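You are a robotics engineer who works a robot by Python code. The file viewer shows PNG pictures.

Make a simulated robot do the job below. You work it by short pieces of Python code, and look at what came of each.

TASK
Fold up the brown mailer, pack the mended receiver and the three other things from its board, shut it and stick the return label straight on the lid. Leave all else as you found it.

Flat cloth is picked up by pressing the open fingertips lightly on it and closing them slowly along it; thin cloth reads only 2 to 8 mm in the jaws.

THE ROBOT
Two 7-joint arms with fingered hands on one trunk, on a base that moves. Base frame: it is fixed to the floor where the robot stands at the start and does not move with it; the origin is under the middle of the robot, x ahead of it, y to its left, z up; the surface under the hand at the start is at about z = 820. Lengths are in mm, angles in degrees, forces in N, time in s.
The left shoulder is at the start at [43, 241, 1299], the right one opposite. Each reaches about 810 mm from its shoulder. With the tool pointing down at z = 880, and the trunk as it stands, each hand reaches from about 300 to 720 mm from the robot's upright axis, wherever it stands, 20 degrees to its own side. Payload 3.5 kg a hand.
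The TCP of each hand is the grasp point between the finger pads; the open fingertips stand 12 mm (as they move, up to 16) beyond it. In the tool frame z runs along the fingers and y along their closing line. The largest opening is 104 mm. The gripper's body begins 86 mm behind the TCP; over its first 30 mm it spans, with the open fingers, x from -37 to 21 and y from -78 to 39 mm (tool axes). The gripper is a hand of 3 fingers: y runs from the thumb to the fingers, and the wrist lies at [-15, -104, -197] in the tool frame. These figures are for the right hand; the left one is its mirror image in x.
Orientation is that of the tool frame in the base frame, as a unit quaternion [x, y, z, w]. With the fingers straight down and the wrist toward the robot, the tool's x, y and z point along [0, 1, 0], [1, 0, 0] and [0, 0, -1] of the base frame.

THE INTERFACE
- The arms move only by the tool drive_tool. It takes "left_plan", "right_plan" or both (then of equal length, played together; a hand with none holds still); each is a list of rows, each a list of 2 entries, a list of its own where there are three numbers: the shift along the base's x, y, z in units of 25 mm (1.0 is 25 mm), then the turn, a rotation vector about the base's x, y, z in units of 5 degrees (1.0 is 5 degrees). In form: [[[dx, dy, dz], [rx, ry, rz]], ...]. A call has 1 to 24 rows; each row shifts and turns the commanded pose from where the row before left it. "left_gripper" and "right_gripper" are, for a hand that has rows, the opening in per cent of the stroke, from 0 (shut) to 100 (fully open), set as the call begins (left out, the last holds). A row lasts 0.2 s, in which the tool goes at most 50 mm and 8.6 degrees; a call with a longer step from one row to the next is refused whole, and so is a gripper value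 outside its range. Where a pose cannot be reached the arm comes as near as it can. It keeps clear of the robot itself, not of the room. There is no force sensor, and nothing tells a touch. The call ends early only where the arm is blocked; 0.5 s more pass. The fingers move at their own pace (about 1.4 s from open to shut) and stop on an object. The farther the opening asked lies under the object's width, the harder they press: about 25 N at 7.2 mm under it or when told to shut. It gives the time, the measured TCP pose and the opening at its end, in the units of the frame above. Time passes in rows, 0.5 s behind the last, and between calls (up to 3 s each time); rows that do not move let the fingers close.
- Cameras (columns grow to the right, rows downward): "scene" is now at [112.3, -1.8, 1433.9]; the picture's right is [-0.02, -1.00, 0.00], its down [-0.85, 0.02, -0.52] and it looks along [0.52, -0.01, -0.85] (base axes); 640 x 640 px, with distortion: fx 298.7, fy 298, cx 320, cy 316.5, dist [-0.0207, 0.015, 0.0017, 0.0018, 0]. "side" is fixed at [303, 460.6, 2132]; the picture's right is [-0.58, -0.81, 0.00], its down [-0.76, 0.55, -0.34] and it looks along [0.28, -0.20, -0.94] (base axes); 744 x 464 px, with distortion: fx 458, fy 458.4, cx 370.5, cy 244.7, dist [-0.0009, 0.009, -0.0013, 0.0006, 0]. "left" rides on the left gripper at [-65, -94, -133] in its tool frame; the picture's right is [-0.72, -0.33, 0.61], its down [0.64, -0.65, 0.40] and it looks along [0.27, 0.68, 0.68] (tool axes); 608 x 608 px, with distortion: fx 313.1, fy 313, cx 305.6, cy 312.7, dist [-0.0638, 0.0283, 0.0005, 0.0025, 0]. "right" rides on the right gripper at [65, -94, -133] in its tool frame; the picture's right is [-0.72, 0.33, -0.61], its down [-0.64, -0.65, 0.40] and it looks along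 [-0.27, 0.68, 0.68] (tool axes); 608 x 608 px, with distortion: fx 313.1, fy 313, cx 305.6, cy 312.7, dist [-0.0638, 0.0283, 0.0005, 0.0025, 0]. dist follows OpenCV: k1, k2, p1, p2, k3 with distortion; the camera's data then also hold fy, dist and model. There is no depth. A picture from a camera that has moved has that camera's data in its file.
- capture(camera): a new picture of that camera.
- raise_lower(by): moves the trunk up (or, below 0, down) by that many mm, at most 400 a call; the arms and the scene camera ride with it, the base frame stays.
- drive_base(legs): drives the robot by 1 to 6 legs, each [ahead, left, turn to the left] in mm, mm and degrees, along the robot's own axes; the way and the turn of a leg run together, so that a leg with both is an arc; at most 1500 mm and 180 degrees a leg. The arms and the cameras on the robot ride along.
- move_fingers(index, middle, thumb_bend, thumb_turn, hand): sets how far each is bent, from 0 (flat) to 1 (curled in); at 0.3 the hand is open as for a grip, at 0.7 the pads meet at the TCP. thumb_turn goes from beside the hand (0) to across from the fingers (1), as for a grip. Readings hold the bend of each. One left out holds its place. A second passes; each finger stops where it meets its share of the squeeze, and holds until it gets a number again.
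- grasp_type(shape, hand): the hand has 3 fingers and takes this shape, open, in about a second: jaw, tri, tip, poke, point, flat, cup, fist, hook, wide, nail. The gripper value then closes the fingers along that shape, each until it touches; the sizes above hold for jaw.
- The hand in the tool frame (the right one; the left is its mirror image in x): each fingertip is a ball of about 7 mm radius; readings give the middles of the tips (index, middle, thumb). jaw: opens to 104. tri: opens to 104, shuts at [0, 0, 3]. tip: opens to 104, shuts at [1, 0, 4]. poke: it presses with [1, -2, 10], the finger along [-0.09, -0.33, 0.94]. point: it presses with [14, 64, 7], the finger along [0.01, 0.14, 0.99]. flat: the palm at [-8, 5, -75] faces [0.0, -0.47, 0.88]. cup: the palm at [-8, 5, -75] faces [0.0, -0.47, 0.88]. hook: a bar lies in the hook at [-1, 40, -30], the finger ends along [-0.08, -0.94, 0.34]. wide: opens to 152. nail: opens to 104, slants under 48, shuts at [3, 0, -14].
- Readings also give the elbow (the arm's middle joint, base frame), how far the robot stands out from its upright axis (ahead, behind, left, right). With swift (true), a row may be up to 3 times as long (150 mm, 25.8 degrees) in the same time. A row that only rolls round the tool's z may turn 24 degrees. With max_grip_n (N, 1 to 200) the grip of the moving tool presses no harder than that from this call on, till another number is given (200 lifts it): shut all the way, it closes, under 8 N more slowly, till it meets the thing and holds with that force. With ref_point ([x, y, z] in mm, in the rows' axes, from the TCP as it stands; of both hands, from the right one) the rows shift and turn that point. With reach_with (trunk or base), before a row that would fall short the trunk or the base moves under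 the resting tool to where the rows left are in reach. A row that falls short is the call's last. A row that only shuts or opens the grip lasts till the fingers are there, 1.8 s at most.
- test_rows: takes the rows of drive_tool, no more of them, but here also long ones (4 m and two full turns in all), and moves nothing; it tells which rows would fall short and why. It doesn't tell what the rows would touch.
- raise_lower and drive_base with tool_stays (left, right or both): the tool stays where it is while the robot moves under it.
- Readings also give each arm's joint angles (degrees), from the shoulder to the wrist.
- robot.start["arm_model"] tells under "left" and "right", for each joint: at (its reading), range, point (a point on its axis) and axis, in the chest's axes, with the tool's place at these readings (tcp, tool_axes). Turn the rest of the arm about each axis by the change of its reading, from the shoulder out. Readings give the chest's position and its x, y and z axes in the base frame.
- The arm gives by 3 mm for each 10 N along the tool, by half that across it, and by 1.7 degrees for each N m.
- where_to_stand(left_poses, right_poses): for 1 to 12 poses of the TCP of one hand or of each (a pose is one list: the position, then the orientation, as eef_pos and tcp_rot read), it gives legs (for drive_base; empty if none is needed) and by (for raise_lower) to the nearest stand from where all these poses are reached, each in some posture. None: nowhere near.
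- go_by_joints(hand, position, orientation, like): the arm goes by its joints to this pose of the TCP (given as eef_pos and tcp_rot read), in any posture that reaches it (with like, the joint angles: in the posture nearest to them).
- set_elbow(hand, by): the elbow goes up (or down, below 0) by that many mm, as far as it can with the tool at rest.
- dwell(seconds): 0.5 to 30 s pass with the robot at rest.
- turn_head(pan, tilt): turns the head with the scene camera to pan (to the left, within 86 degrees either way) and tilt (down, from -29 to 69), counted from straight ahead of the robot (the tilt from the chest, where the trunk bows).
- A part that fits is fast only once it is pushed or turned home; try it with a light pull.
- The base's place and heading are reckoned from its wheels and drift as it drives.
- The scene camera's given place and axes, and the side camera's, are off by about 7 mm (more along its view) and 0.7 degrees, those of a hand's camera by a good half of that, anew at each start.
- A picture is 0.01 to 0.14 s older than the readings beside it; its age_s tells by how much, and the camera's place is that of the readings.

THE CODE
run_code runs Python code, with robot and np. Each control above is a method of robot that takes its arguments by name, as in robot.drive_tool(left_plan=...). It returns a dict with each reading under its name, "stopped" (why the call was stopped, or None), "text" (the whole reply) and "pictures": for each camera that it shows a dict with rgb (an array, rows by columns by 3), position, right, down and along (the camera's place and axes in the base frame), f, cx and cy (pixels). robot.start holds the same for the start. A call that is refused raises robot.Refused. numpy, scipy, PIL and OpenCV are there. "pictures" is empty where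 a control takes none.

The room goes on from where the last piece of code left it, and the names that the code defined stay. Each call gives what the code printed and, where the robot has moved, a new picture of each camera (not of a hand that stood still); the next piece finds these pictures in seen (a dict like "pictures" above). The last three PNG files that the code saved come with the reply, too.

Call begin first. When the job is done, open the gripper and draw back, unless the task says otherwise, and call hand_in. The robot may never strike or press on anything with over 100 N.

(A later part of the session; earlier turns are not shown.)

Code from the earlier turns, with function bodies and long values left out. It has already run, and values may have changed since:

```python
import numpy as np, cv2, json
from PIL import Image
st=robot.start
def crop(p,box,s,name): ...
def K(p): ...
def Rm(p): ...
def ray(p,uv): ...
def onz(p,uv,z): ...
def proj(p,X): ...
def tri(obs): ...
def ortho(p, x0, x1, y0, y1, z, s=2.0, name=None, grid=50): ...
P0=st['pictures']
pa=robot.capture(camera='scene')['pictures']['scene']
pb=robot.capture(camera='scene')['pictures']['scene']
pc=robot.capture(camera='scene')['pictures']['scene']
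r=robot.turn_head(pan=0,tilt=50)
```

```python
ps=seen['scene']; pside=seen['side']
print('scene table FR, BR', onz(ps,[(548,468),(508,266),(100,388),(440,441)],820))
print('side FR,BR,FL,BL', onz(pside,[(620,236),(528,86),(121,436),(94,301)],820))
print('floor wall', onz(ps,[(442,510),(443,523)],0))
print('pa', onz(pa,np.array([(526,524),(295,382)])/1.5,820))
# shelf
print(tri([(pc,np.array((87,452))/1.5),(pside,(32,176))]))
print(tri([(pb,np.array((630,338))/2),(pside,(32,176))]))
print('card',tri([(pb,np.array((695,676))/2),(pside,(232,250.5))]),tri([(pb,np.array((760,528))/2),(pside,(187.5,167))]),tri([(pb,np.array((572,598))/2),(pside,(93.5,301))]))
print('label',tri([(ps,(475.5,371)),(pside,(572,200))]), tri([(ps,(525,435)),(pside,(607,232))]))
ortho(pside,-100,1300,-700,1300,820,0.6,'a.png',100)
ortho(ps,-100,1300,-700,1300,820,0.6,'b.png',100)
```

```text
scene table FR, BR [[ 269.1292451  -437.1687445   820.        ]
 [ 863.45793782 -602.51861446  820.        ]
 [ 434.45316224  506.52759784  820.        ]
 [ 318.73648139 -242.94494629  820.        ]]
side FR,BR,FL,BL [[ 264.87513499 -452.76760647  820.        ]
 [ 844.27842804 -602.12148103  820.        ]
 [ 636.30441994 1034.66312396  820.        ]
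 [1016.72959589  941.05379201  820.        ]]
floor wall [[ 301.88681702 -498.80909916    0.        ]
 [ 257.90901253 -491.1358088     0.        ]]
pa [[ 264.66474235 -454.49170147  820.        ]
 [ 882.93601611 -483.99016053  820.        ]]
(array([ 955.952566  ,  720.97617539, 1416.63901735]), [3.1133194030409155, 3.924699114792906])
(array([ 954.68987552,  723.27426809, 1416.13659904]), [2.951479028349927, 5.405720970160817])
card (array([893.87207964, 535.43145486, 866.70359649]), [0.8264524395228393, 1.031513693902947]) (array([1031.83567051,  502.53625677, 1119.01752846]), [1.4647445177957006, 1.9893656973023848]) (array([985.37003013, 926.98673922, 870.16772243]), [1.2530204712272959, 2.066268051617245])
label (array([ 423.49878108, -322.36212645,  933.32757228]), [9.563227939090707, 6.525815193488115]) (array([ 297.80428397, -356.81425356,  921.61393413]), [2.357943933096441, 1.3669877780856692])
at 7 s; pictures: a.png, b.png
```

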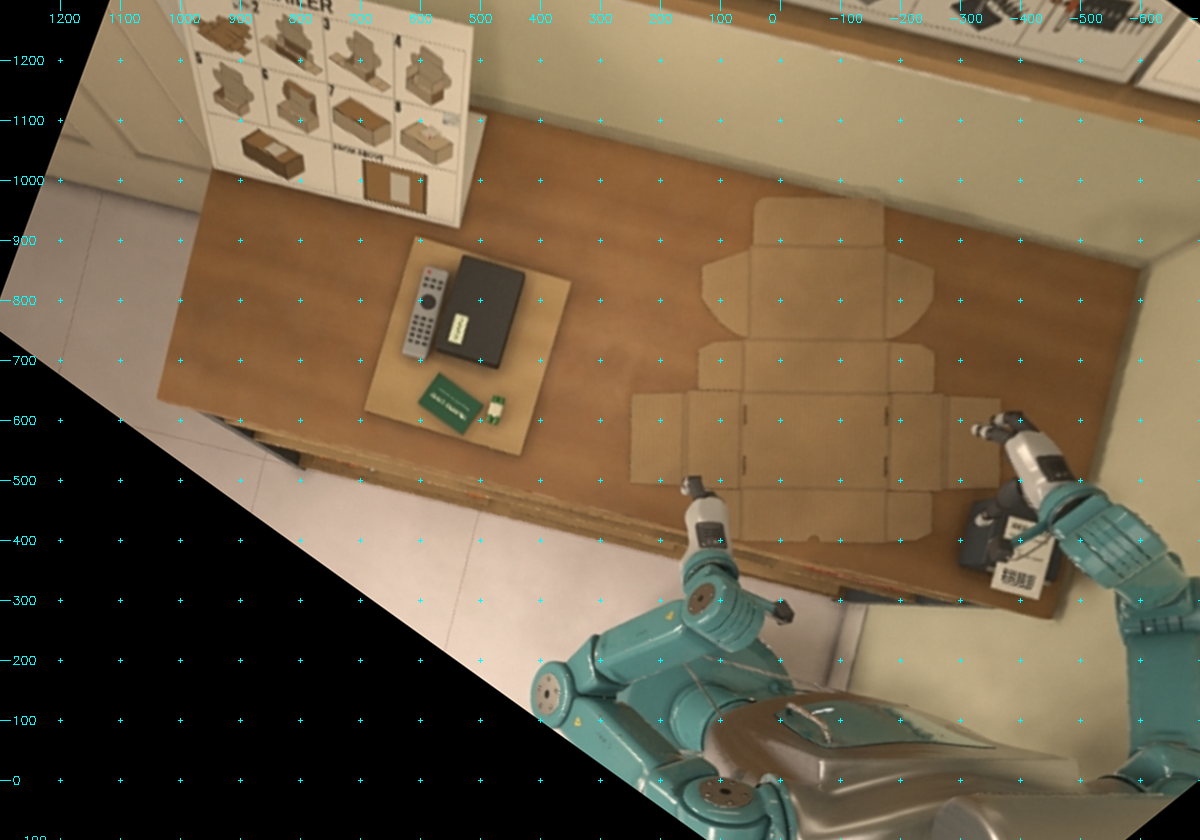

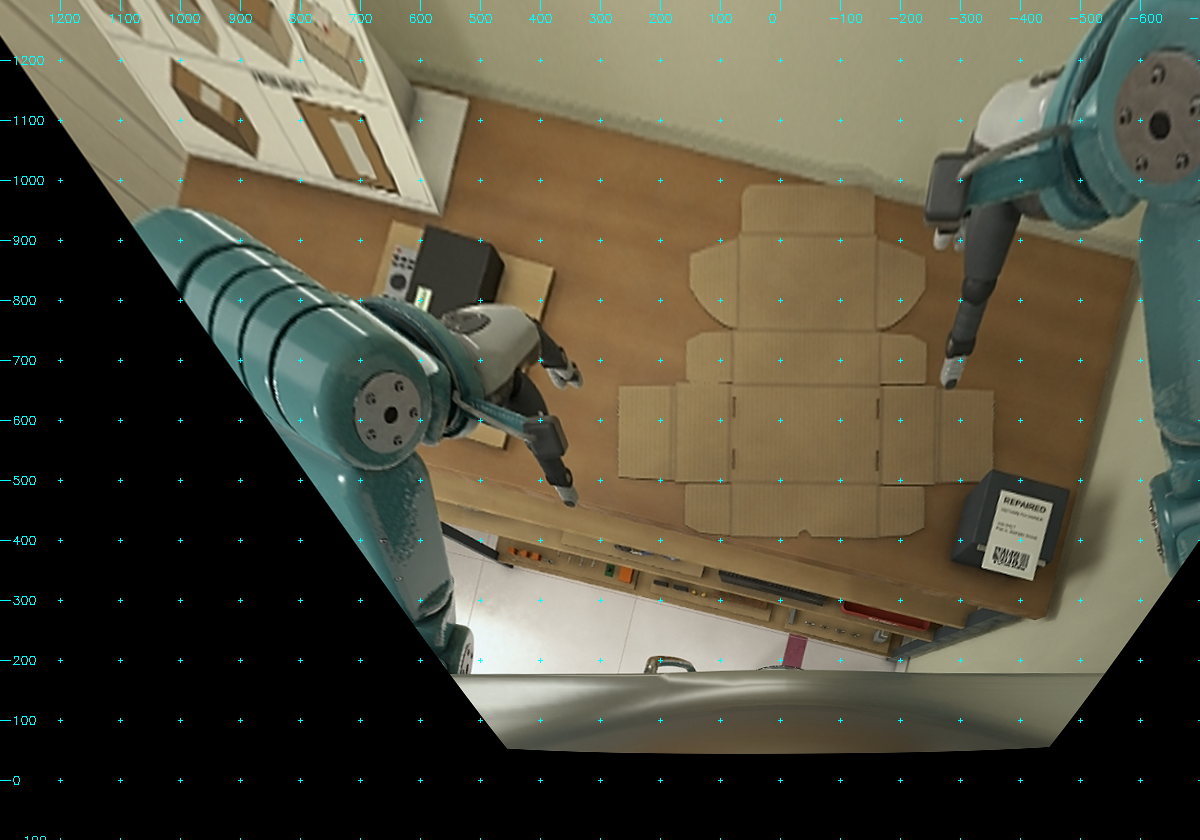

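```python
lib = r'''
import numpy as np, cv2
from PIL import Image
from scipy.spatial.transform import Rotation as Rot, Slerp
TH=13.9
RT=Rot.from_euler('z',TH,degrees=True)   # base -> table frame
RTm=RT.as_matrix()
A=lambda *a: np.array(a[0] if len(a)==1 else a,float)
def unit(v): v=np.array(v,float); return v/np.linalg.norm(v)
def ori(z,y):
    z=unit(z); y=np.array(y,float); y=unit(y-z*(y@z)); x=np.cross(y,z)
    return Rot.from_matrix(np.c_[x,y,z])
def Rx(a): return Rot.from_euler('x',a,degrees=True)
def Ry(a): return Rot.from_euler('y',a,degrees=True)
def Rz(a): return Rot.from_euler('z',a,degrees=True)
DOWN=ori([0,0,-1],[1,0,0])
S={}; cmd={}; LOG=[]
def upd(r):
    S['r']=r
    for h in ('left','right'):
        if h+'_eef_pos' in r:
            S[h]=(RTm@A(r[h+'_eef_pos']), RT*Rot.from_quat(r[h+'_tcp_rot']))
    return r
def sync(h=None):
    for k in ([h] if h else ('left','right')): cmd[k]=(S[k][0].copy(),S[k][1])
def status(hs=('left','right')):
    r=S['r']
    for h in hs:
        p,R=S[h]; M=R.as_matrix()
        e=p-cmd[h][0]; er=(R*cmd[h][1].inv()).as_rotvec(degrees=True)
        print(h,'p',p.round(1),'z',M[:,2].round(2),'y',M[:,1].round(2),'err',e.round(1),er.round(1),'w',r[h+'_grip_width'],r[h+'_shape'],'q',np.round(r[h+'_joint angles']).astype(int).tolist(),'elb',(RTm@A(r[h+'_elbow'])).round())
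    if r.get('stopped'): print('STOPPED',r['stopped'])
def interp(a,b,step=25,astep=6,n=None):
    d=np.linalg.norm(b[0]-a[0]); rv=(b[1]*a[1].inv()).as_rotvec()
    if n is None: n=max(1,int(np.ceil(max(d/step,np.degrees(np.linalg.norm(rv))/astep))))
    return [(a[0]+(b[0]-a[0])*t, Rot.from_rotvec(rv*t)*a[1]) for t in np.arange(1,n+1)/n]
def rows_of(start,poses):
    out=[];p,R=start
    for q,Q in poses:
        out.append([(RTm.T@(A(q)-p)/25).tolist(),(RTm.T@(Q*R.inv()).as_rotvec(degrees=True)/5).tolist()]); p,R=A(q),Q
    return out
def play(left=None,right=None,lg=None,rg=None,quiet=False,**kw):
    P={h:list(v) for h,v in (('left',left),('right',right)) if v is not None}
    n=max(len(v) for v in P.values())
    for h in P: P[h]+= [P[h][-1]]*(n-len(P[h]))
    for i in range(0,n,24):
        a=dict(kw)
        for h in P:
            a[h+'_plan']=rows_of(cmd[h],P[h][i:i+24])
        if i==0:
            if lg is not None: a['left_gripper']=lg
            if rg is not None: a['right_gripper']=rg
        r=upd(robot.drive_tool(**a))
        for h in P: cmd[h]=(A(P[h][min(i+23,n-1)][0]),P[h][min(i+23,n-1)][1])
        if r.get('stopped'):
            print('STOPPED:',r['stopped']); print(r['text'][:600]); status(P.keys())
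            for h in P: sync(h)
            raise RuntimeError('stopped')
    if not quiet: status(P.keys())
    return r
def way(h,wps,step=25,astep=6):
    if isinstance(wps,tuple): wps=[wps]
    out=[];a=cmd[h]
    for w in wps:
        b=(A(w[0]) if w[0] is not None else a[0], w[1] if w[1] is not None else a[1])
        out+=interp(a,b,step,astep); a=b
    return out
def go(left=None,right=None,step=25,astep=6,**kw):
    return play(left=way('left',left,step,astep) if left is not None else None,right=way('right',right,step,astep) if right is not None else None,**kw)
def rel(h,d,step=25,**kw):
    return go(**{h:(cmd[h][0]+A(d),None)},step=step,**kw)
def grip(h,v,n=1,**kw):
    return play(**{h:[cmd[h]]*n,h[0]+'g':v},**kw)
def test(h,wps):
    if isinstance(wps,tuple): wps=[wps]
    r=robot.test_rows(**{h+'_plan':rows_of(cmd[h],wps)})
    return r['text']
CAL={}
def conv(p,name=None):
    q=dict(p); q['position']=RTm@A(p['position'])
    for k in ('right','down','along'): q[k]=RTm@A(p[k])
    q['raw']=(q['position'].copy(),np.array([q['right'],q['down'],q['along']])); q['name']=name
    if name in CAL: q=recal(q)
    return q
def recal(q):
    q=dict(q); pos,M=q['raw']; u,s,vt=np.linalg.svd(M); M=u@vt
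    c=CAL[q['name']]
    q['position']=pos+M.T@c[:3]
    M2=(M.T@Rot.from_rotvec(c[3:6],degrees=True).as_matrix()).T
    q['right'],q['down'],q['along']=M2
    return q
def cap(c,name=None,s=1.5):
    p=conv(robot.capture(camera=c)['pictures'][c],c)
    if name: show(p,name,s)
    return p
def show(p,name,s=1.5,box=None):
    im=Image.fromarray(p['rgb'] if isinstance(p,dict) else p)
    if box: im=im.crop(box)
    im.resize((int(im.width*s),int(im.height*s)),Image.LANCZOS).save(name)
def tips(h):
    p,R=S[h]; return p+R.apply(A(S['r'][h+'_fingertips']))
def tobase(pose):
    return (RTm.T@A(pose[0])).tolist(), (RT.inv()*pose[1]).as_quat().tolist()
def joints(h,pose,like=None):
    p,q=tobase(pose); a=dict(hand=h,position=p,orientation=q)
    if like is not None: a['like']=[float(x) for x in like]
    r=upd(robot.go_by_joints(**a)); cmd[h]=(A(pose[0]),pose[1]); status([h]); return r
def base():
    x,y,hd=S['r']['robot x, y, heading']; p=RTm@A(x,y,0); return A(p[0],p[1],hd+TH)
'''
open('lib.py','w').write(lib); exec(lib)
np.set_printoptions(suppress=True,linewidth=160)
upd(robot.dwell(seconds=0.5)); sync(); status(); print(base())
r=upd(robot.drive_base(legs=[[0,170,0],[0,0,-13.8]])); sync(); print(r['text']); status(); print(base())
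```

```text
left p [ 317.2  296.8 1059.9] z [ 0.  0. -1.] y [0.97 0.24 0.  ] err [0. 0. 0.] [0. 0. 0.] w 103.8 jaw q [22, 29, -18, 144, 22, -114, 37] elb [  60.  405. 1053.]
right p [ 470.8  -31.7 1116.5] z [ 0.  0. -1.] y [0.97 0.24 0.  ] err [0. 0. 0.] [0. 0. 0.] w 103.5 jaw q [53, 27, -40, 126, 32, -115, 53] elb [ 347. -286. 1138.]
[ 3.27347194 -0.3230812  13.8       ]
time_s: 9.6
left_eef_pos: [416.6, 287.7, 1060.1]
left_tcp_rot: [0.784, 0.621, 0.0, 0.0]
left_grip_width: 103.8
left_shape: jaw
left_bend: [0.3, 0.3, 0.3, 0.97]
left_fingertips: [[-6.1, 58.0, 2.7], [11.2, 58.6, 4.2], [-0.6, -59.5, 2.1]]
left_joint angles: [22.3, 28.8, -17.8, 143.8, 21.9, -114.4, 36.8]
left_elbow: [236.0, 498.2, 1055.1]
right_eef_pos: [404.8, -76.5, 1116.5]
right_tcp_rot: [0.784, 0.621, -0.001, 0.0]
right_grip_width: 103.5
right_shape: jaw
right_bend: [0.3, 0.3, 0.3, 0.97]
right_fingertips: [[5.7, 58.1, 3.7], [-10.7, 59.0, 4.6], [0.4, -59.7, 1.5]]
right_joint angles: [53.1, 27.0, -39.7, 126.4, 31.9, -114.9, 53.3]
right_elbow: [179.4, -244.5, 1134.5]
trunk travel left (down, up): [-395.0, 359.0]
robot x, y, heading: [-1.3, 164.1, -13.1]
stands out: [526.0, 240.0, 447.0, 433.0]
chest position: [21.4, 160.9, 1300.1]
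chest axes: [[0.9714, -0.2285, -0.0643], [0.229, 0.9734, -0.0001], [0.0626, -0.0146, 0.9979]]
head pan, tilt: [0.1, 49.9]
left p [ 335.3  379.4 1060.1] z [ 0.  0. -1.] y [1.   0.01 0.  ] err [0. 0. 0.] [0. 0. 0.] w 103.8 jaw q [22, 29, -18, 144, 22, -114, 37] elb [ 109.  540. 1055.]
right p [ 411.3   23.  1116.5] z [-0. -0. -1.] y [ 1.    0.01 -0.  ] err [0. 0. 0.] [0. 0. 0.] w 103.5 jaw q [53, 27, -40, 126, 32, -115, 53] elb [ 233. -194. 1134.]
[-40.6833532  158.98227817   0.8       ]
at 10 s; pictures: scene, right, left, side
```

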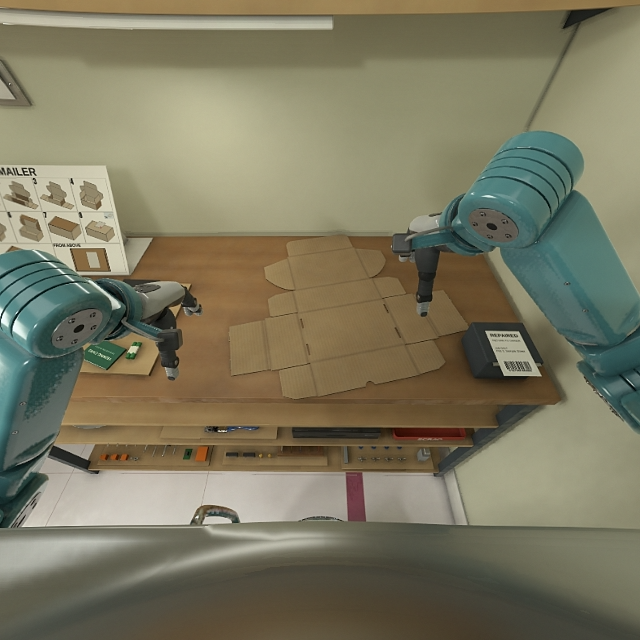

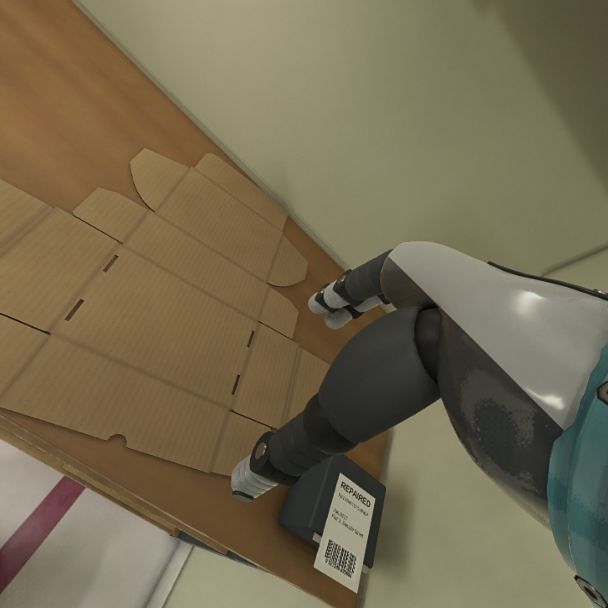

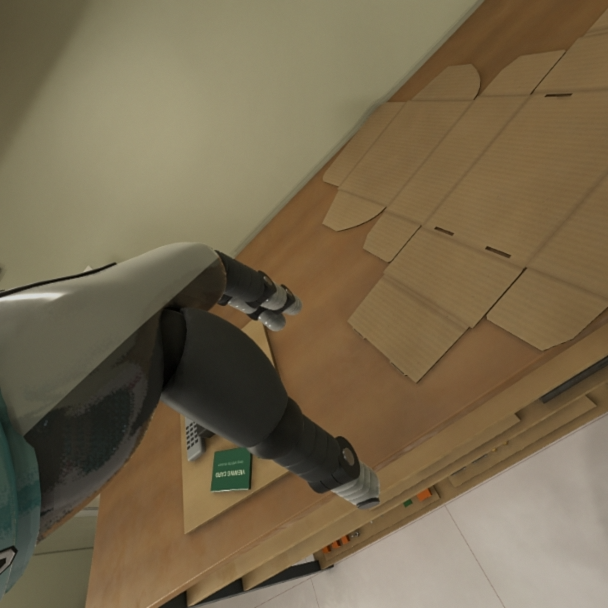

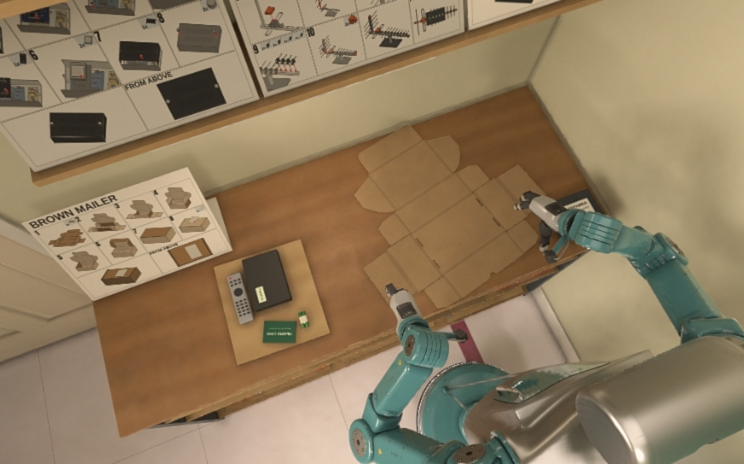

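```python
lib2 = r'''
from scipy.optimize import least_squares
AM=robot.start['arm_model']
def chest():
    r=S['r']; return RTm@A(r['chest position']), RTm@A(r['chest axes']).T
def fk(h,q,ch=None):
    m=AM[h]; c,C=ch if ch is not None else chest()
    R=np.eye(3); t=np.zeros(3); pts=[]
    for i in range(7):
        a=A(m['axis'][i]); p=A(m['point'][i])
        pts.append(c+C@(R@p+t))
        Ri=cv2.Rodrigues(a/np.linalg.norm(a)*np.radians(q[i]-m['at'][i]))[0]
        t=t+R@(p-Ri@p); R=R@Ri
    return c+C@(R@A(m['tcp'])+t), C@R@A(m['tool_axes']).T, np.array(pts)
def ik(h,pose,q0=None,ch=None,w=0.02,margin=2):
    rg=A(AM[h]['range']); lo,hi=rg[:,0]+margin,rg[:,1]-margin
    if q0 is None: q0=A(S['r'][h+'_joint angles'])
    q0=np.clip(q0,lo+.01,hi-.01); Rt=pose[1].as_matrix(); ch=ch if ch is not None else chest()
    def f(q):
        p,R,_=fk(h,q,ch)
        return np.r_[p-pose[0], np.degrees(cv2.Rodrigues(R@Rt.T)[0].ravel())*4, w*(q-q0)]
    s=least_squares(f,q0,bounds=(lo,hi),max_nfev=60)
    e=f(s.x); return s.x, np.linalg.norm(e[:3]), np.linalg.norm(e[3:6])/4
def chk(h,wps,q0=None,ch=None,v=True):
    if isinstance(wps,tuple): wps=[wps]
    q=q0; out=[]
    for w in wps:
        q,ep,er=ik(h,w,q,ch); pts=fk(h,q,ch)[2]; out.append((q,ep,er))
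        if v: print(h,A(w[0]).round(),'ep %.0f er %.0f'%(ep,er),q.round().astype(int).tolist(),'elb',pts[3].round(),'wr',pts[5].round())
    return out
'''
open('lib2.py','w').write(lib2); exec(lib2)
for h in ('left','right'):
    p,R,pts=fk(h,S['r'][h+'_joint angles']); print(p-S[h][0],pts.round())
R1=Rz(50)*Ry(-25)*DOWN
pose=(A(520,760,1080),R1)
print(R1.apply([.27,.68,.68]), pose[0]+R1.apply([-65,-94,-133]))
chk('left',pose); print(test('left',pose))
```

```text
[-0.07675075 -1.08563077 -1.25962179] [[   0.  335. 1299.]
 [  -1.  402. 1299.]
 [  24.  446. 1224.]
 [ 109.  541. 1053.]
 [ 167.  495. 1111.]
 [ 231.  392. 1256.]
 [ 264.  392. 1212.]]
[-0.79550237 -0.77558846 -0.63336941] [[   4.  -12. 1299.]
 [   5.  -79. 1299.]
 [  67. -119. 1246.]
 [ 231. -197. 1135.]
 [ 274. -132. 1188.]
 [ 306.    6. 1313.]
 [ 339.    6. 1269.]]
[ 0.3740357   0.86580382 -0.32890888] [ 478.90197465  609.89923189 1160.81281907]
left [ 520.  760. 1080.] ep 0 er 0 [34, 44, -5, 86, -1, -70, 49] elb [ 130.  613. 1125.] wr [ 394.  633. 1215.]
every row is in reach
left fingertips at the last pose, as now bent (base frame): [[736.0, 639.0, 1101.0], [727.0, 654.0, 1101.0], [646.0, 581.0, 1053.0]]
at 10 s; pictures: scene, side
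```

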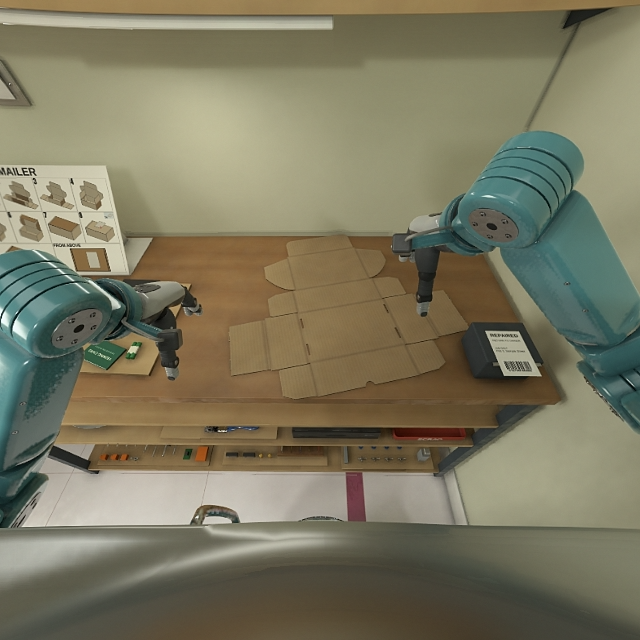

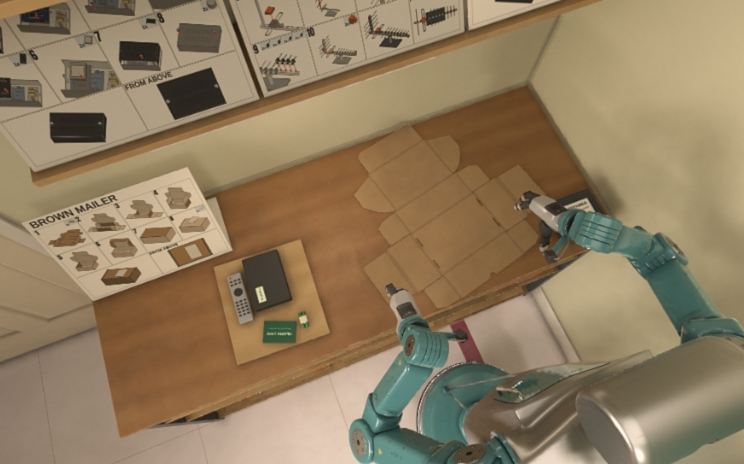

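```python
R1=Rz(45)*Ry(-25)*DOWN
go(left=(A(520,900,1080),R1),step=35)
pl=cap('left','a.png',2)
```

```text
left p [ 520.5  897.9 1079.1] z [ 0.29  0.29 -0.91] y [0.65 0.64 0.41] err [ 0.5 -2.1 -0.9] [-0.4  0.3 -0.2] w 103.8 jaw q [46, 48, 2, 51, 15, -44, 20] elb [ 154.  632. 1173.]
at 13 s; pictures: scene, left, side, a.png
```

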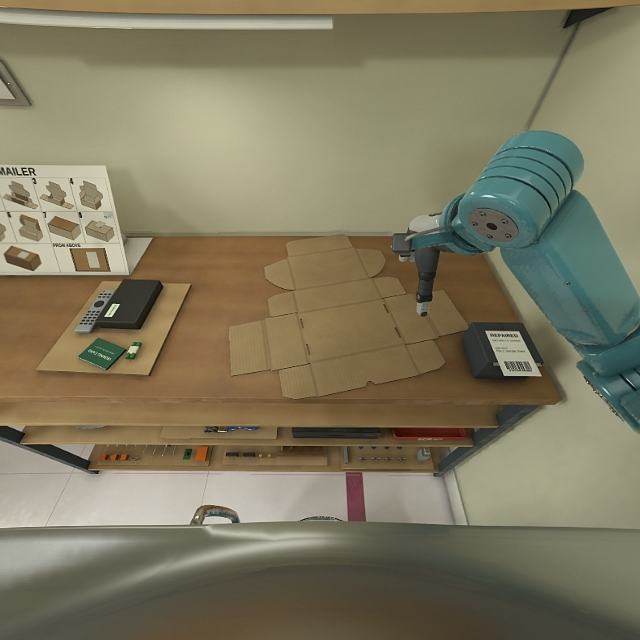

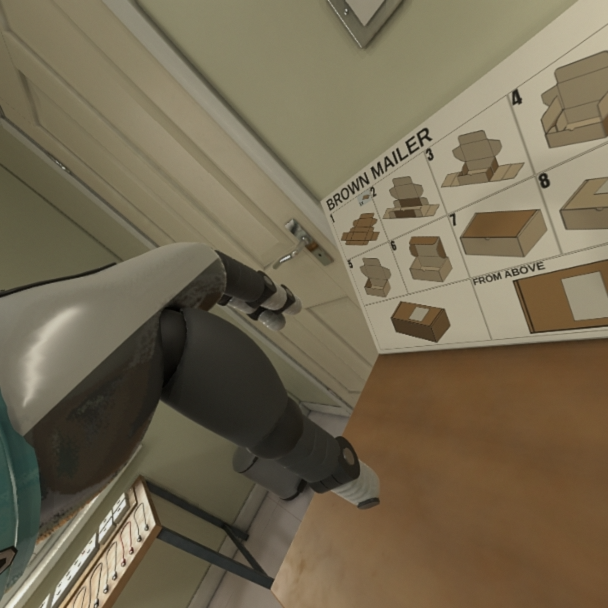

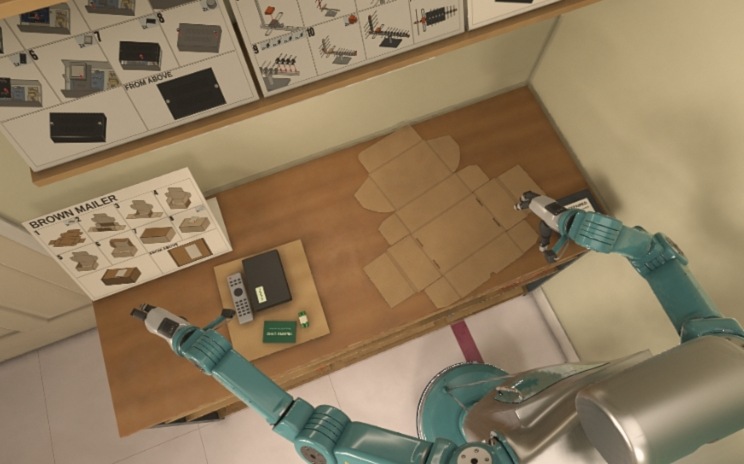

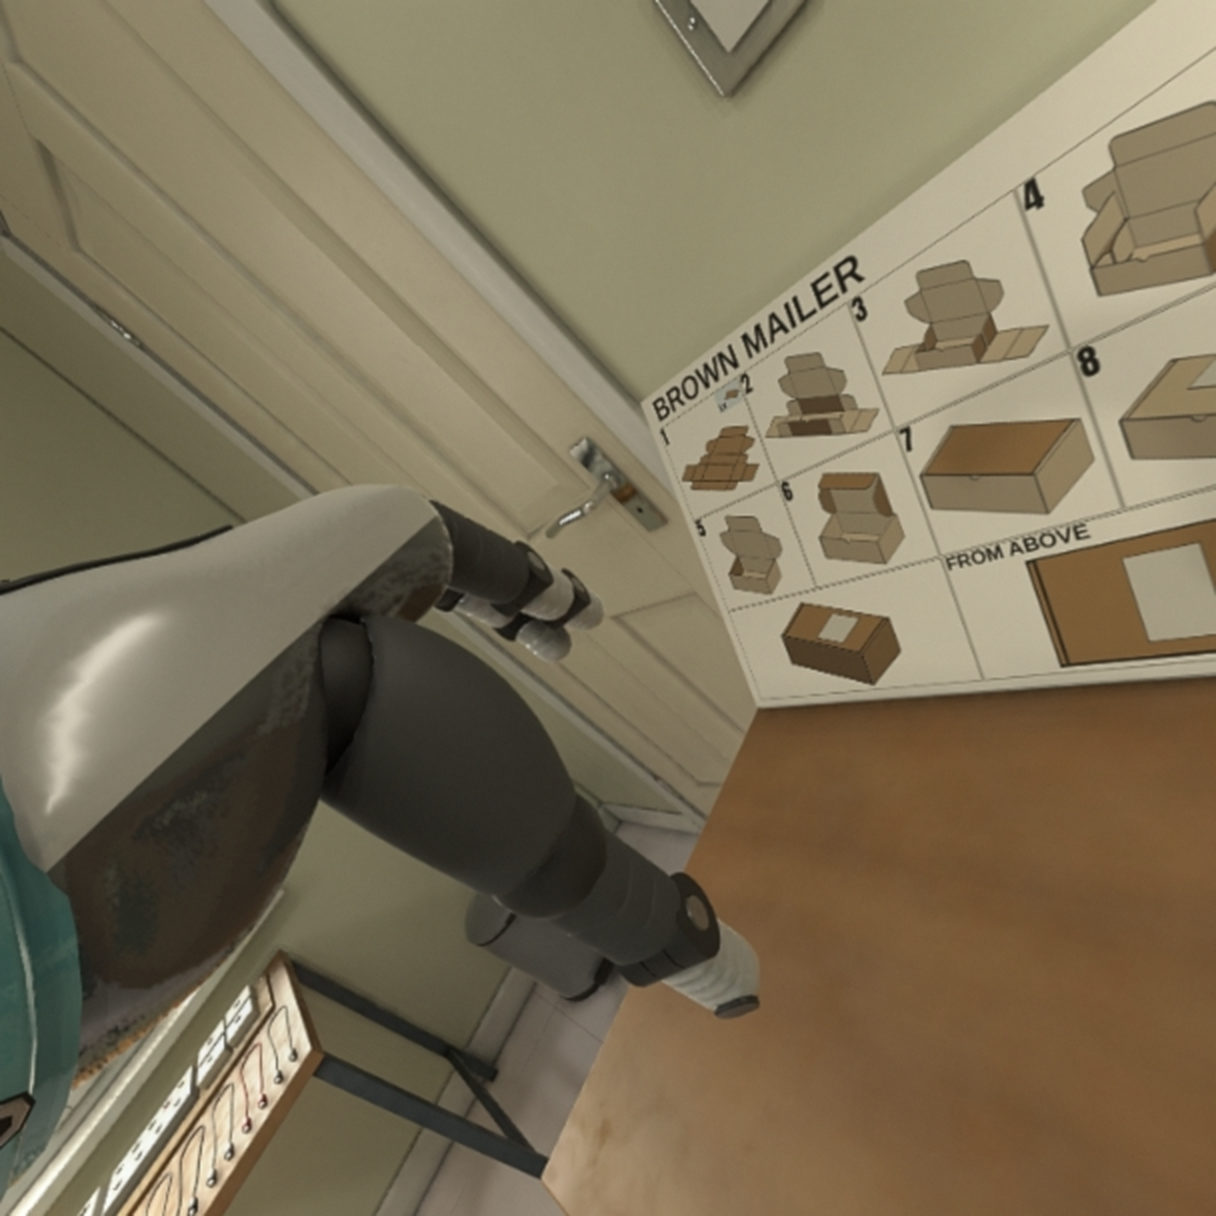

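```python
R1=Rz(12)*Ry(-22)*DOWN
pose=(A(590,880,1050),R1); chk('left',pose)
go(left=pose,step=35)
pl2=cap('left'); show(pl2,'a.png',3,(230,60,608,480))
```

```text
left [ 590.  880. 1050.] ep 33 er 5 [71, 45, -3, 11, 64, -35, -57] elb [ 205.  618. 1243.] wr [ 394.  817. 1192.]
left p [ 558.2  888.8 1065.1] z [ 0.35  0.19 -0.92] y [0.81 0.43 0.39] err [-31.8   8.8  15.1] [ 0.7 -1.1 16.1] w 103.8 jaw q [73, 46, -3, 11, 47, -30, -35] elb [ 204.  619. 1249.]
at 14 s; pictures: scene, left, side, a.png
```

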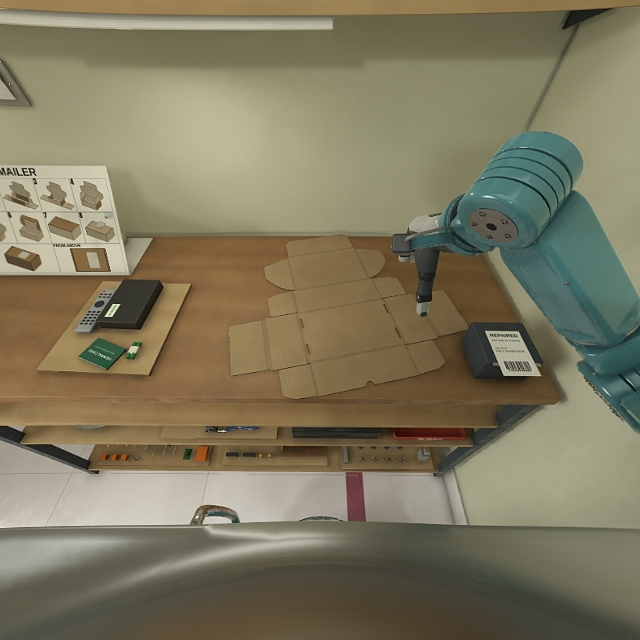

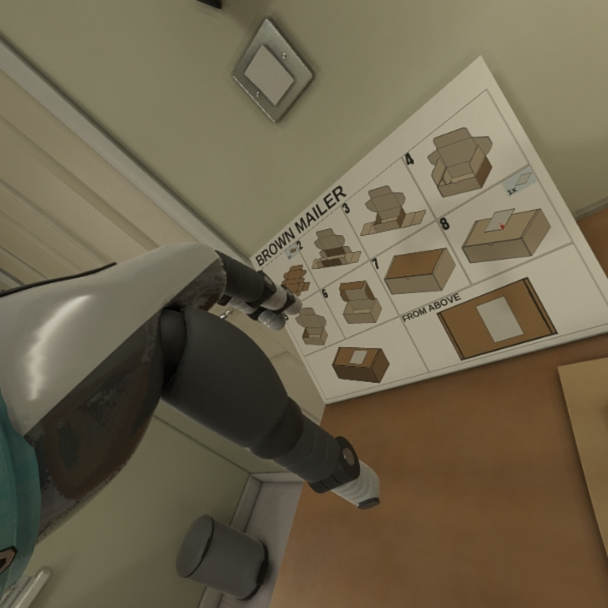

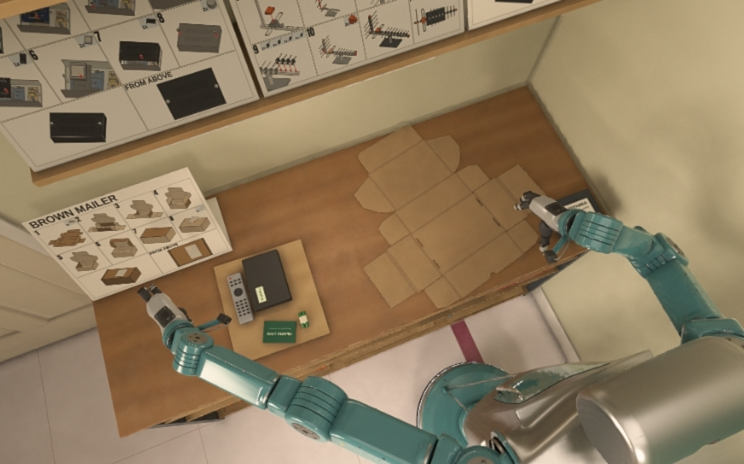

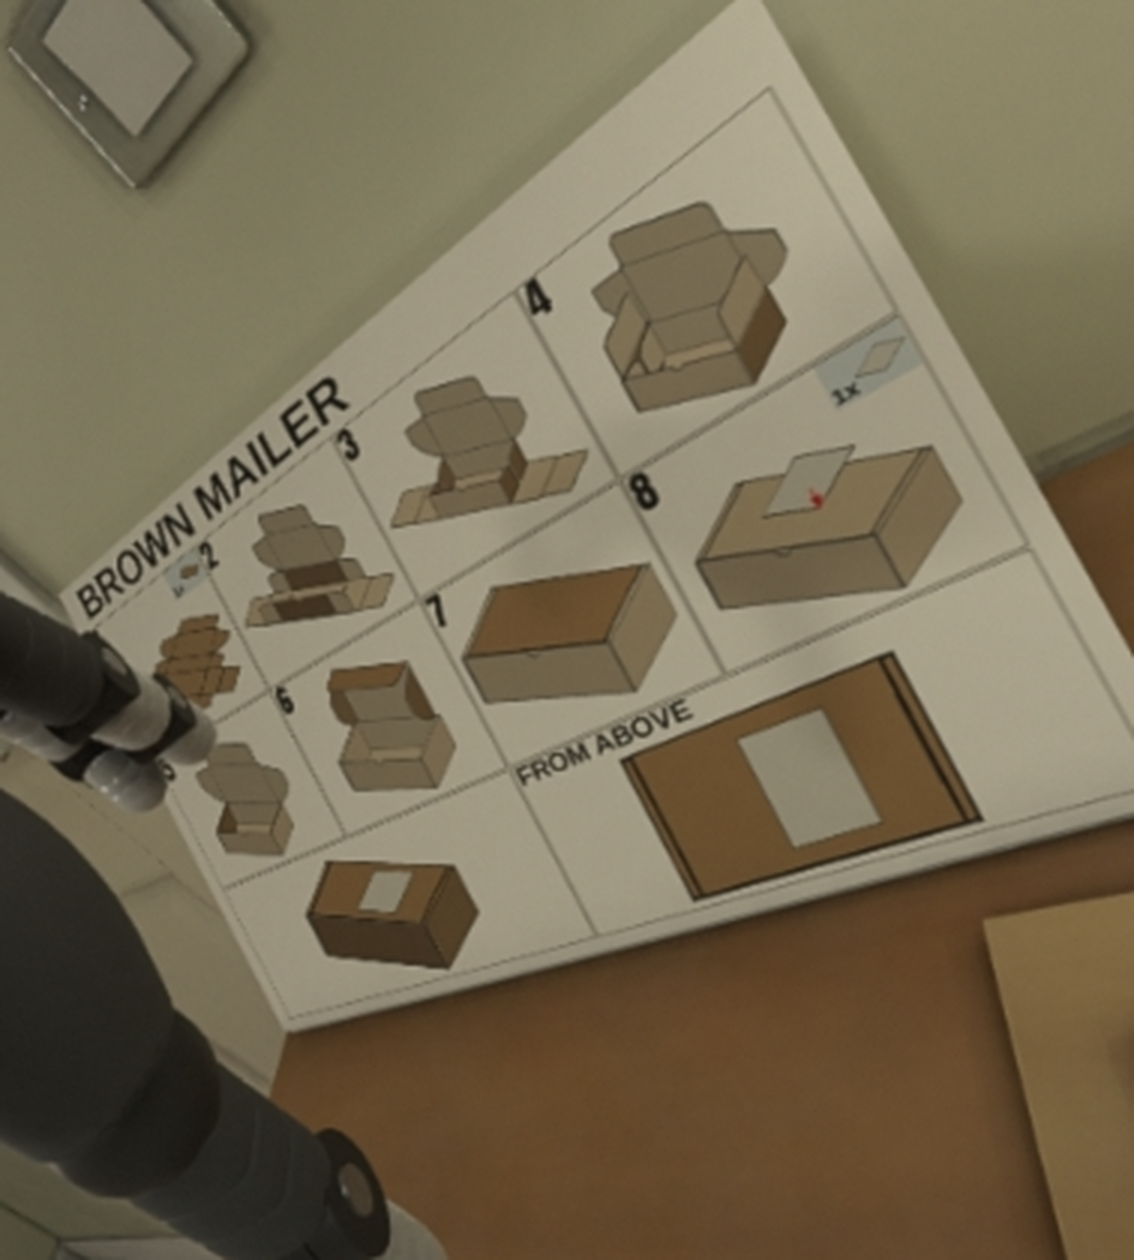

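```python
print(S['r']['text']); print(S['r'].keys())
src=np.float32([(250,259),(481,56),(640,326),(326,404)])
H=cv2.getPerspectiveTransform(src,np.float32([(0,0),(1200,0),(1200,850),(0,850)]))
Image.fromarray(cv2.warpPerspective(np.ascontiguousarray(pl2['rgb']),H,(1200,850),flags=cv2.INTER_CUBIC)).save('a.png')
```

```text
time_s: 14.4
left_eef_pos: [755.4, 728.7, 1065.1]
left_tcp_rot: [0.602, 0.772, 0.16, 0.122]
left_grip_width: 103.8
left_shape: jaw
left_bend: [0.3, 0.3, 0.3, 0.97]
left_fingertips: [[-6.1, 58.0, 2.7], [11.2, 58.6, 4.2], [-0.6, -59.5, 2.1]]
left_joint angles: [72.7, 45.5, -2.8, 11.1, 47.0, -30.1, -34.6]
left_elbow: [347.1, 552.1, 1248.9]
left hand out of reach, approached as far as the arm can: row 4 (row 4: the arm is stretched; short by 12.0 mm and 5.0 degrees)
right_eef_pos: [404.6, -76.4, 1116.6]
right_tcp_rot: [0.784, 0.621, -0.001, 0.0]
right_grip_width: 103.5
right_shape: jaw
right_bend: [0.3, 0.3, 0.3, 0.97]
right_fingertips: [[5.7, 58.1, 3.7], [-10.7, 59.0, 4.6], [0.4, -59.7, 1.5]]
right_joint angles: [53.1, 27.0, -39.8, 126.4, 31.8, -114.9, 53.3]
right_elbow: [179.4, -244.5, 1134.5]
left joints allow a turn about the tool's z of: [0.0, 0.0]
trunk travel left (down, up): [-395.0, 359.0]
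robot x, y, heading: [-1.3, 164.1, -13.2]
stands out: [669.0, 240.0, 767.0, 433.0]
chest position: [21.1, 160.9, 1300.5]
chest axes: [[0.9714, -0.2289, -0.0639], [0.2293, 0.9733, -0.0001], [0.0623, -0.0146, 0.998]]
head pan, tilt: [0.1, 49.9]
dict_keys(['stopped', 'text', 'time_s', 'left_eef_pos', 'left_tcp_rot', 'left_grip_width', 'left_shape', 'left_bend', 'left_fingertips', 'left_joint angles', 'left_elbow', 'left hand out of reach, approached as far as the arm can', 'right_eef_pos', 'right_tcp_rot', 'right_grip_width', 'right_shape', 'right_bend', 'right_fingertips', 'right_joint angles', 'right_elbow', "left joints allow a turn about the tool's z of", 'trunk travel left (down, up)', 'robot x, y, heading', 'stands out', 'chest position', 'chest axes', 'head pan, tilt', 'pictures'])
at 14 s; pictures: a.png
```

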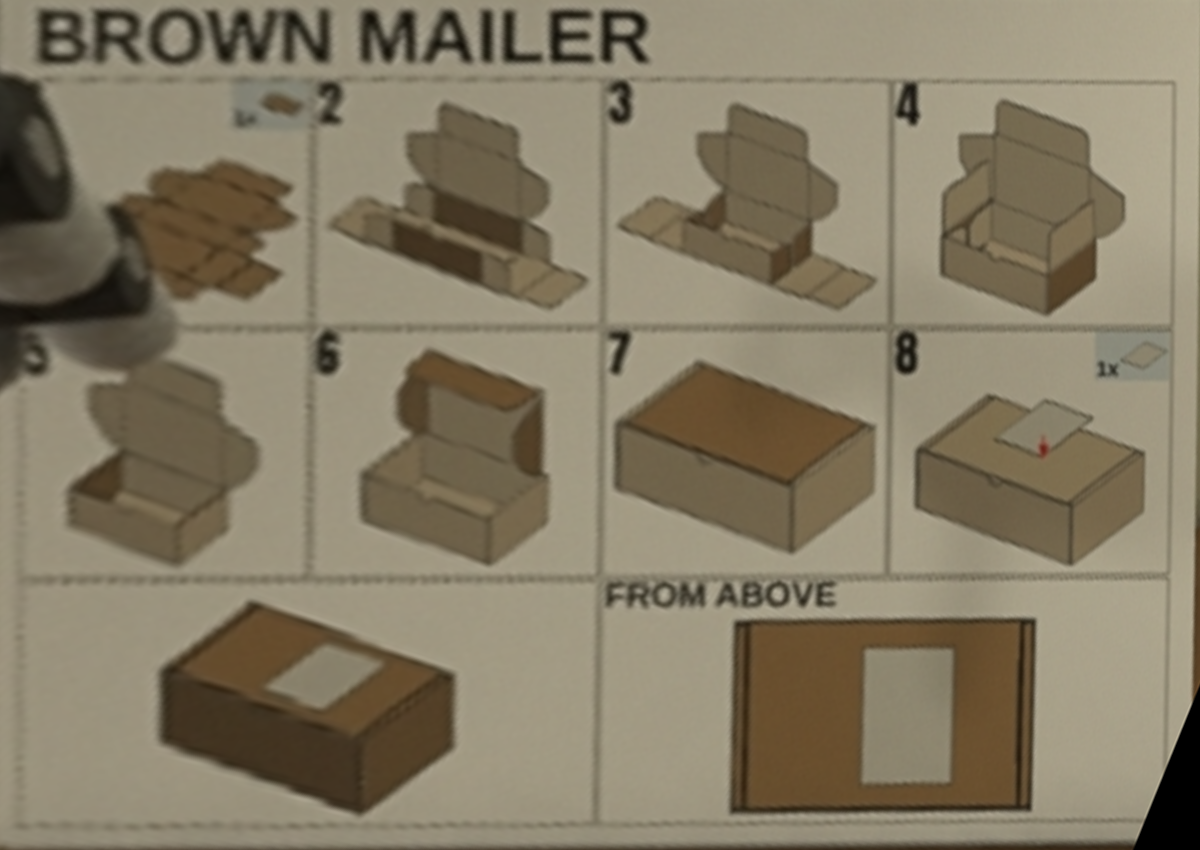

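```python
lib=lib.replace("        if r.get('stopped'):\n            print('STOPPED:'","        short=[k+': '+str(r[k]) for k in r if 'reach' in k or 'short' in k]\n        if short: print(short)\n        if r.get('stopped') or short:\n            print('STOPPED:'").replace("print(r['text'][:600]); ","")
open('lib.py','w').write(lib)
_S,_c=S,cmd
exec(lib); S.update(_S); cmd.update(_c); sync('left')
pose=(A(500,780,1030),Rz(20)*Ry(10)*DOWN); chk('left',pose)
go(left=[(A(500,850,1070),None),pose],step=35)
V=[]
p=cap('left','a.png',2); V.append(p)
```

```text
left [ 500.  780. 1030.] ep 6 er 1 [84, 40, -17, 4, 33, -63, -23] elb [ 234.  593. 1287.] wr [ 439.  778. 1243.]
left p [ 497.7  780.9 1028.7] z [-0.16 -0.06 -0.99] y [ 0.93  0.34 -0.17] err [-2.3  0.9 -1.3] [-0.2 -0.2  0. ] w 103.8 jaw q [64, 47, -16, 36, 42, -72, -10] elb [ 196.  620. 1219.]
at 17 s; pictures: scene, left, side, a.png
```

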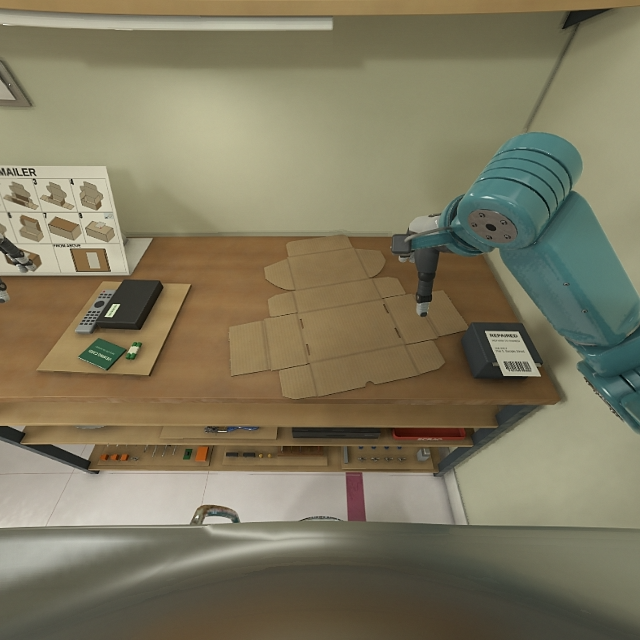

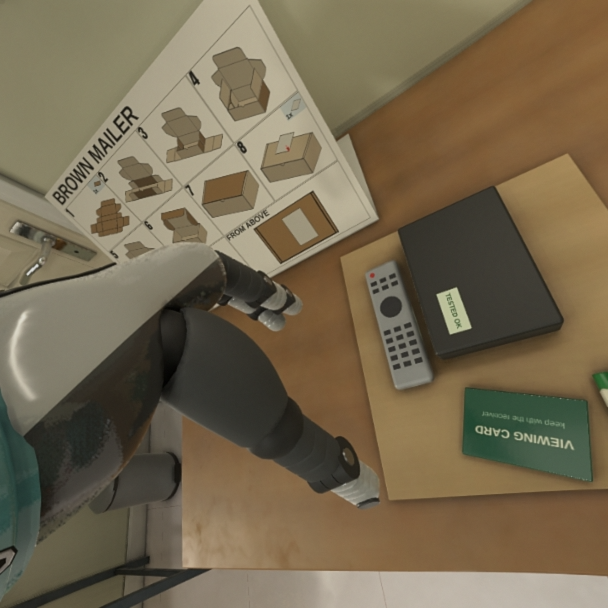

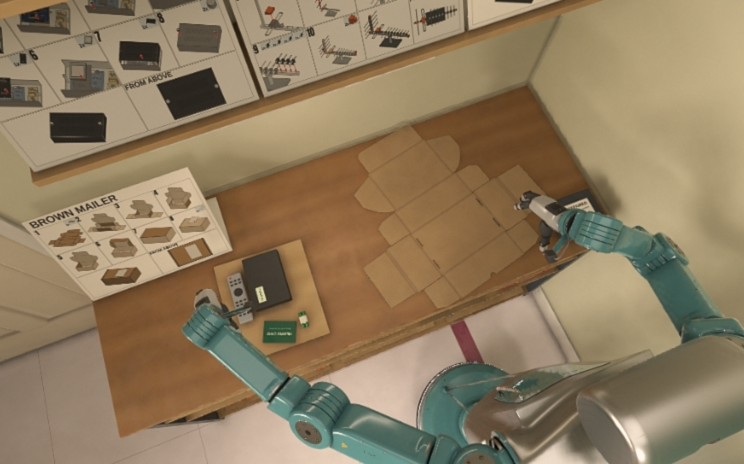

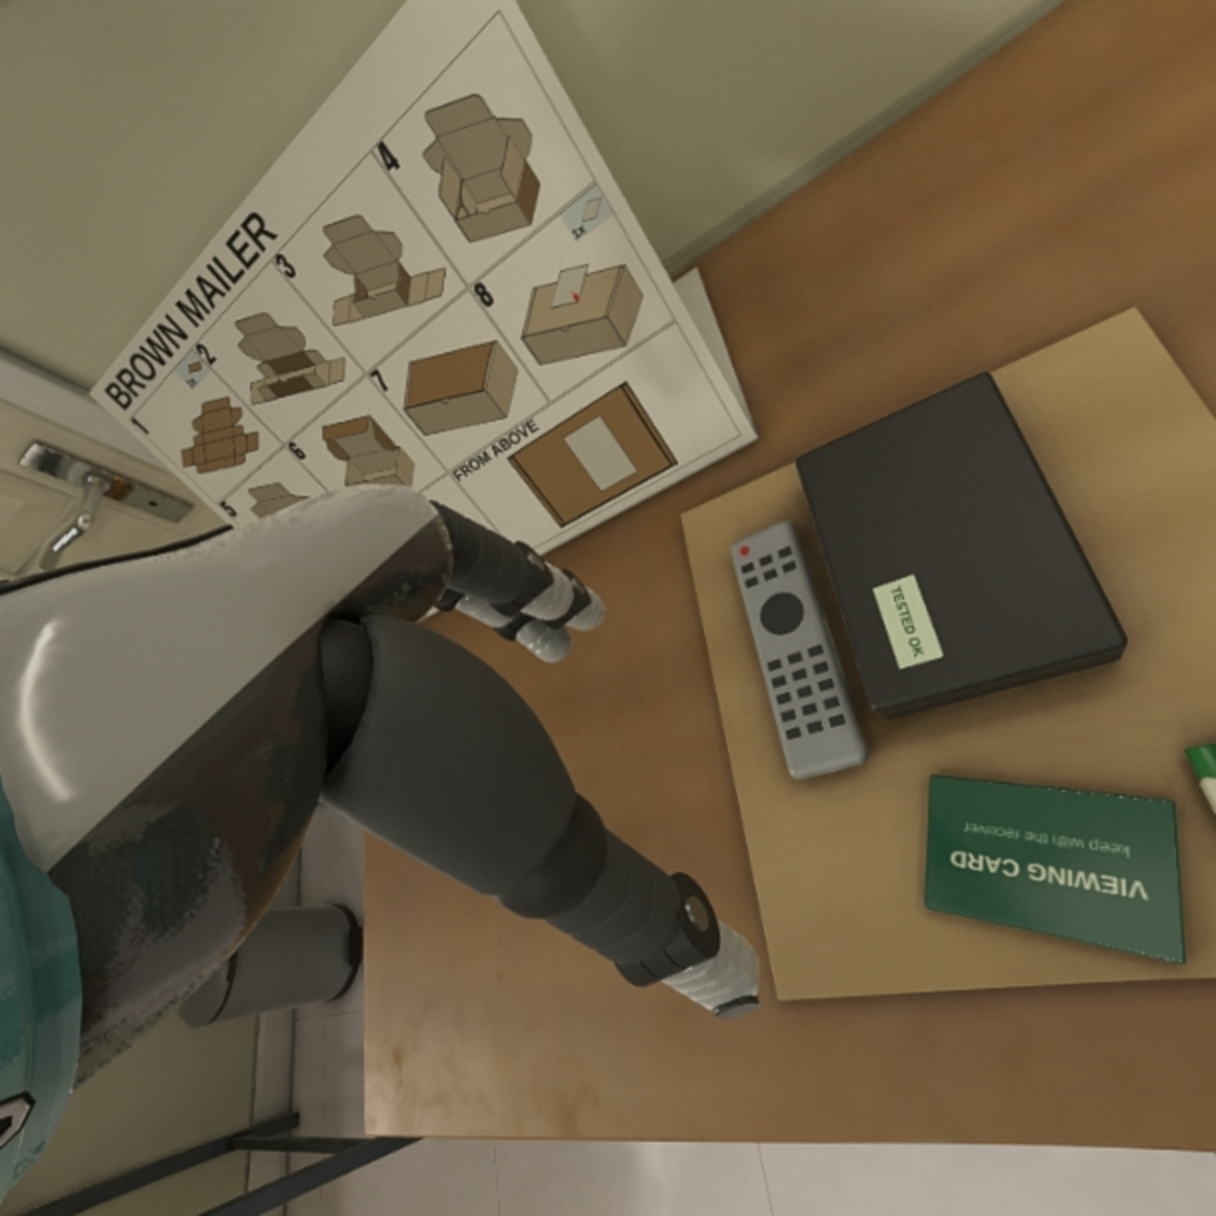

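```python
sync('left')
L=[(A(500,660,1010),Rz(10)*Ry(5)*DOWN),(A(480,560,1000),Rz(45)*Ry(-10)*DOWN),(A(500,330,1000),Rz(0)*Ry(0)*DOWN),(A(470,280,960),Rz(-40)*Ry(-15)*DOWN),(A(560,300,1020),Rz(-65)*Ry(5)*DOWN),(A(470,260,1020),Rz(10)*Rx(-25)*Ry(-5)*DOWN)]
chk('left',L)
Rr=[(A(480,-60,1000),Rz(10)*DOWN),(A(470,-40,960),Rz(35)*Ry(-15)*DOWN),(A(520,-40,1020),Rz(-15)*Rx(20)*DOWN)]
chk('right',Rr)
go(right=(A(450,-40,1080),Ry(-10)*DOWN),step=35)
for i,ps_ in enumerate(L[:3]):
    go(left=ps_,step=35); V.append(cap('left','abc'[i]+'.png',1.6))
```

```text
left [ 500.  660. 1010.] ep 0 er 0 [40, 48, -12, 76, 44, -76, 7] elb [ 143.  623. 1149.] wr [ 412.  660. 1216.]
left [ 480.  560. 1000.] ep 0 er 0 [27, 32, -15, 105, -3, -93, 56] elb [ 126.  557. 1072.] wr [ 372.  474. 1176.]
left [ 500.  330. 1000.] ep 0 er 0 [39, 18, -30, 101, 15, -90, 32] elb [ 186.  485. 1076.] wr [ 396.  345. 1197.]
left [470. 280. 960.] ep 0 er 0 [28, 28, -32, 103, 42, -55, -5] elb [ 132.  535. 1062.] wr [ 363.  389. 1124.]
left [ 560.  300. 1020.] ep 0 er 0 [65, 13, -34, 54, 60, -82, -45] elb [ 271.  456. 1176.] wr [ 537.  385. 1226.]
left [ 470.  260. 1020.] ep 0 er 0 [19, -7, -10, 115, 0, -84, 29] elb [ 109.  361. 1021.] wr [ 335.  330. 1184.]
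right [ 480.  -60. 1000.] ep 0 er 0 [40, 40, -37, 108, 35, -78, 31] elb [ 167. -257. 1118.] wr [ 380.  -93. 1197.]
right [470. -40. 960.] ep 0 er 0 [29, 48, -38, 106, 50, -43, 4] elb [ 119. -291. 1117.] wr [ 354. -140. 1123.]
right [ 520.  -40. 1020.] ep 0 er 0 [38, 33, -29, 103, 30, -78, 55] elb [ 175. -227. 1099.] wr [ 398.  -92. 1200.]
right p [ 450.2  -41.  1080.6] z [ 0.18 -0.   -0.98] y [0.98 0.01 0.18] err [ 0.2 -1.   0.6] [-0.1 -0.1  0.4] w 103.9 jaw q [44, 43, -39, 127, 26, -91, 51] elb [ 173. -269. 1132.]
left p [ 500.9  658.7 1008.7] z [-0.08 -0.01 -1.  ] y [ 0.98  0.17 -0.08] err [ 0.9 -1.3 -1.3] [ 0.2 -0.3 -0. ] w 103.8 jaw q [39, 48, -12, 76, 44, -76, 7] elb [ 143.  622. 1147.]
left p [479.6 558.3 998.2] z [ 0.13  0.12 -0.98] y [0.69 0.7  0.18] err [-0.4 -1.7 -1.8] [ 0.1 -0.2  0.2] w 103.8 jaw q [28, 35, -20, 105, 0, -93, 60] elb [ 129.  571. 1081.]
left p [501.3 329.6 998.1] z [ 0.01  0.   -1.  ] y [1.   0.   0.01] err [ 1.3 -0.4 -1.9] [ 0.2 -0.3  0.1] w 103.8 jaw q [41, 21, -35, 101, 17, -88, 36] elb [ 191.  498. 1084.]
at 23 s; pictures: scene, right, left, side, a.png, b.png, c.png
```

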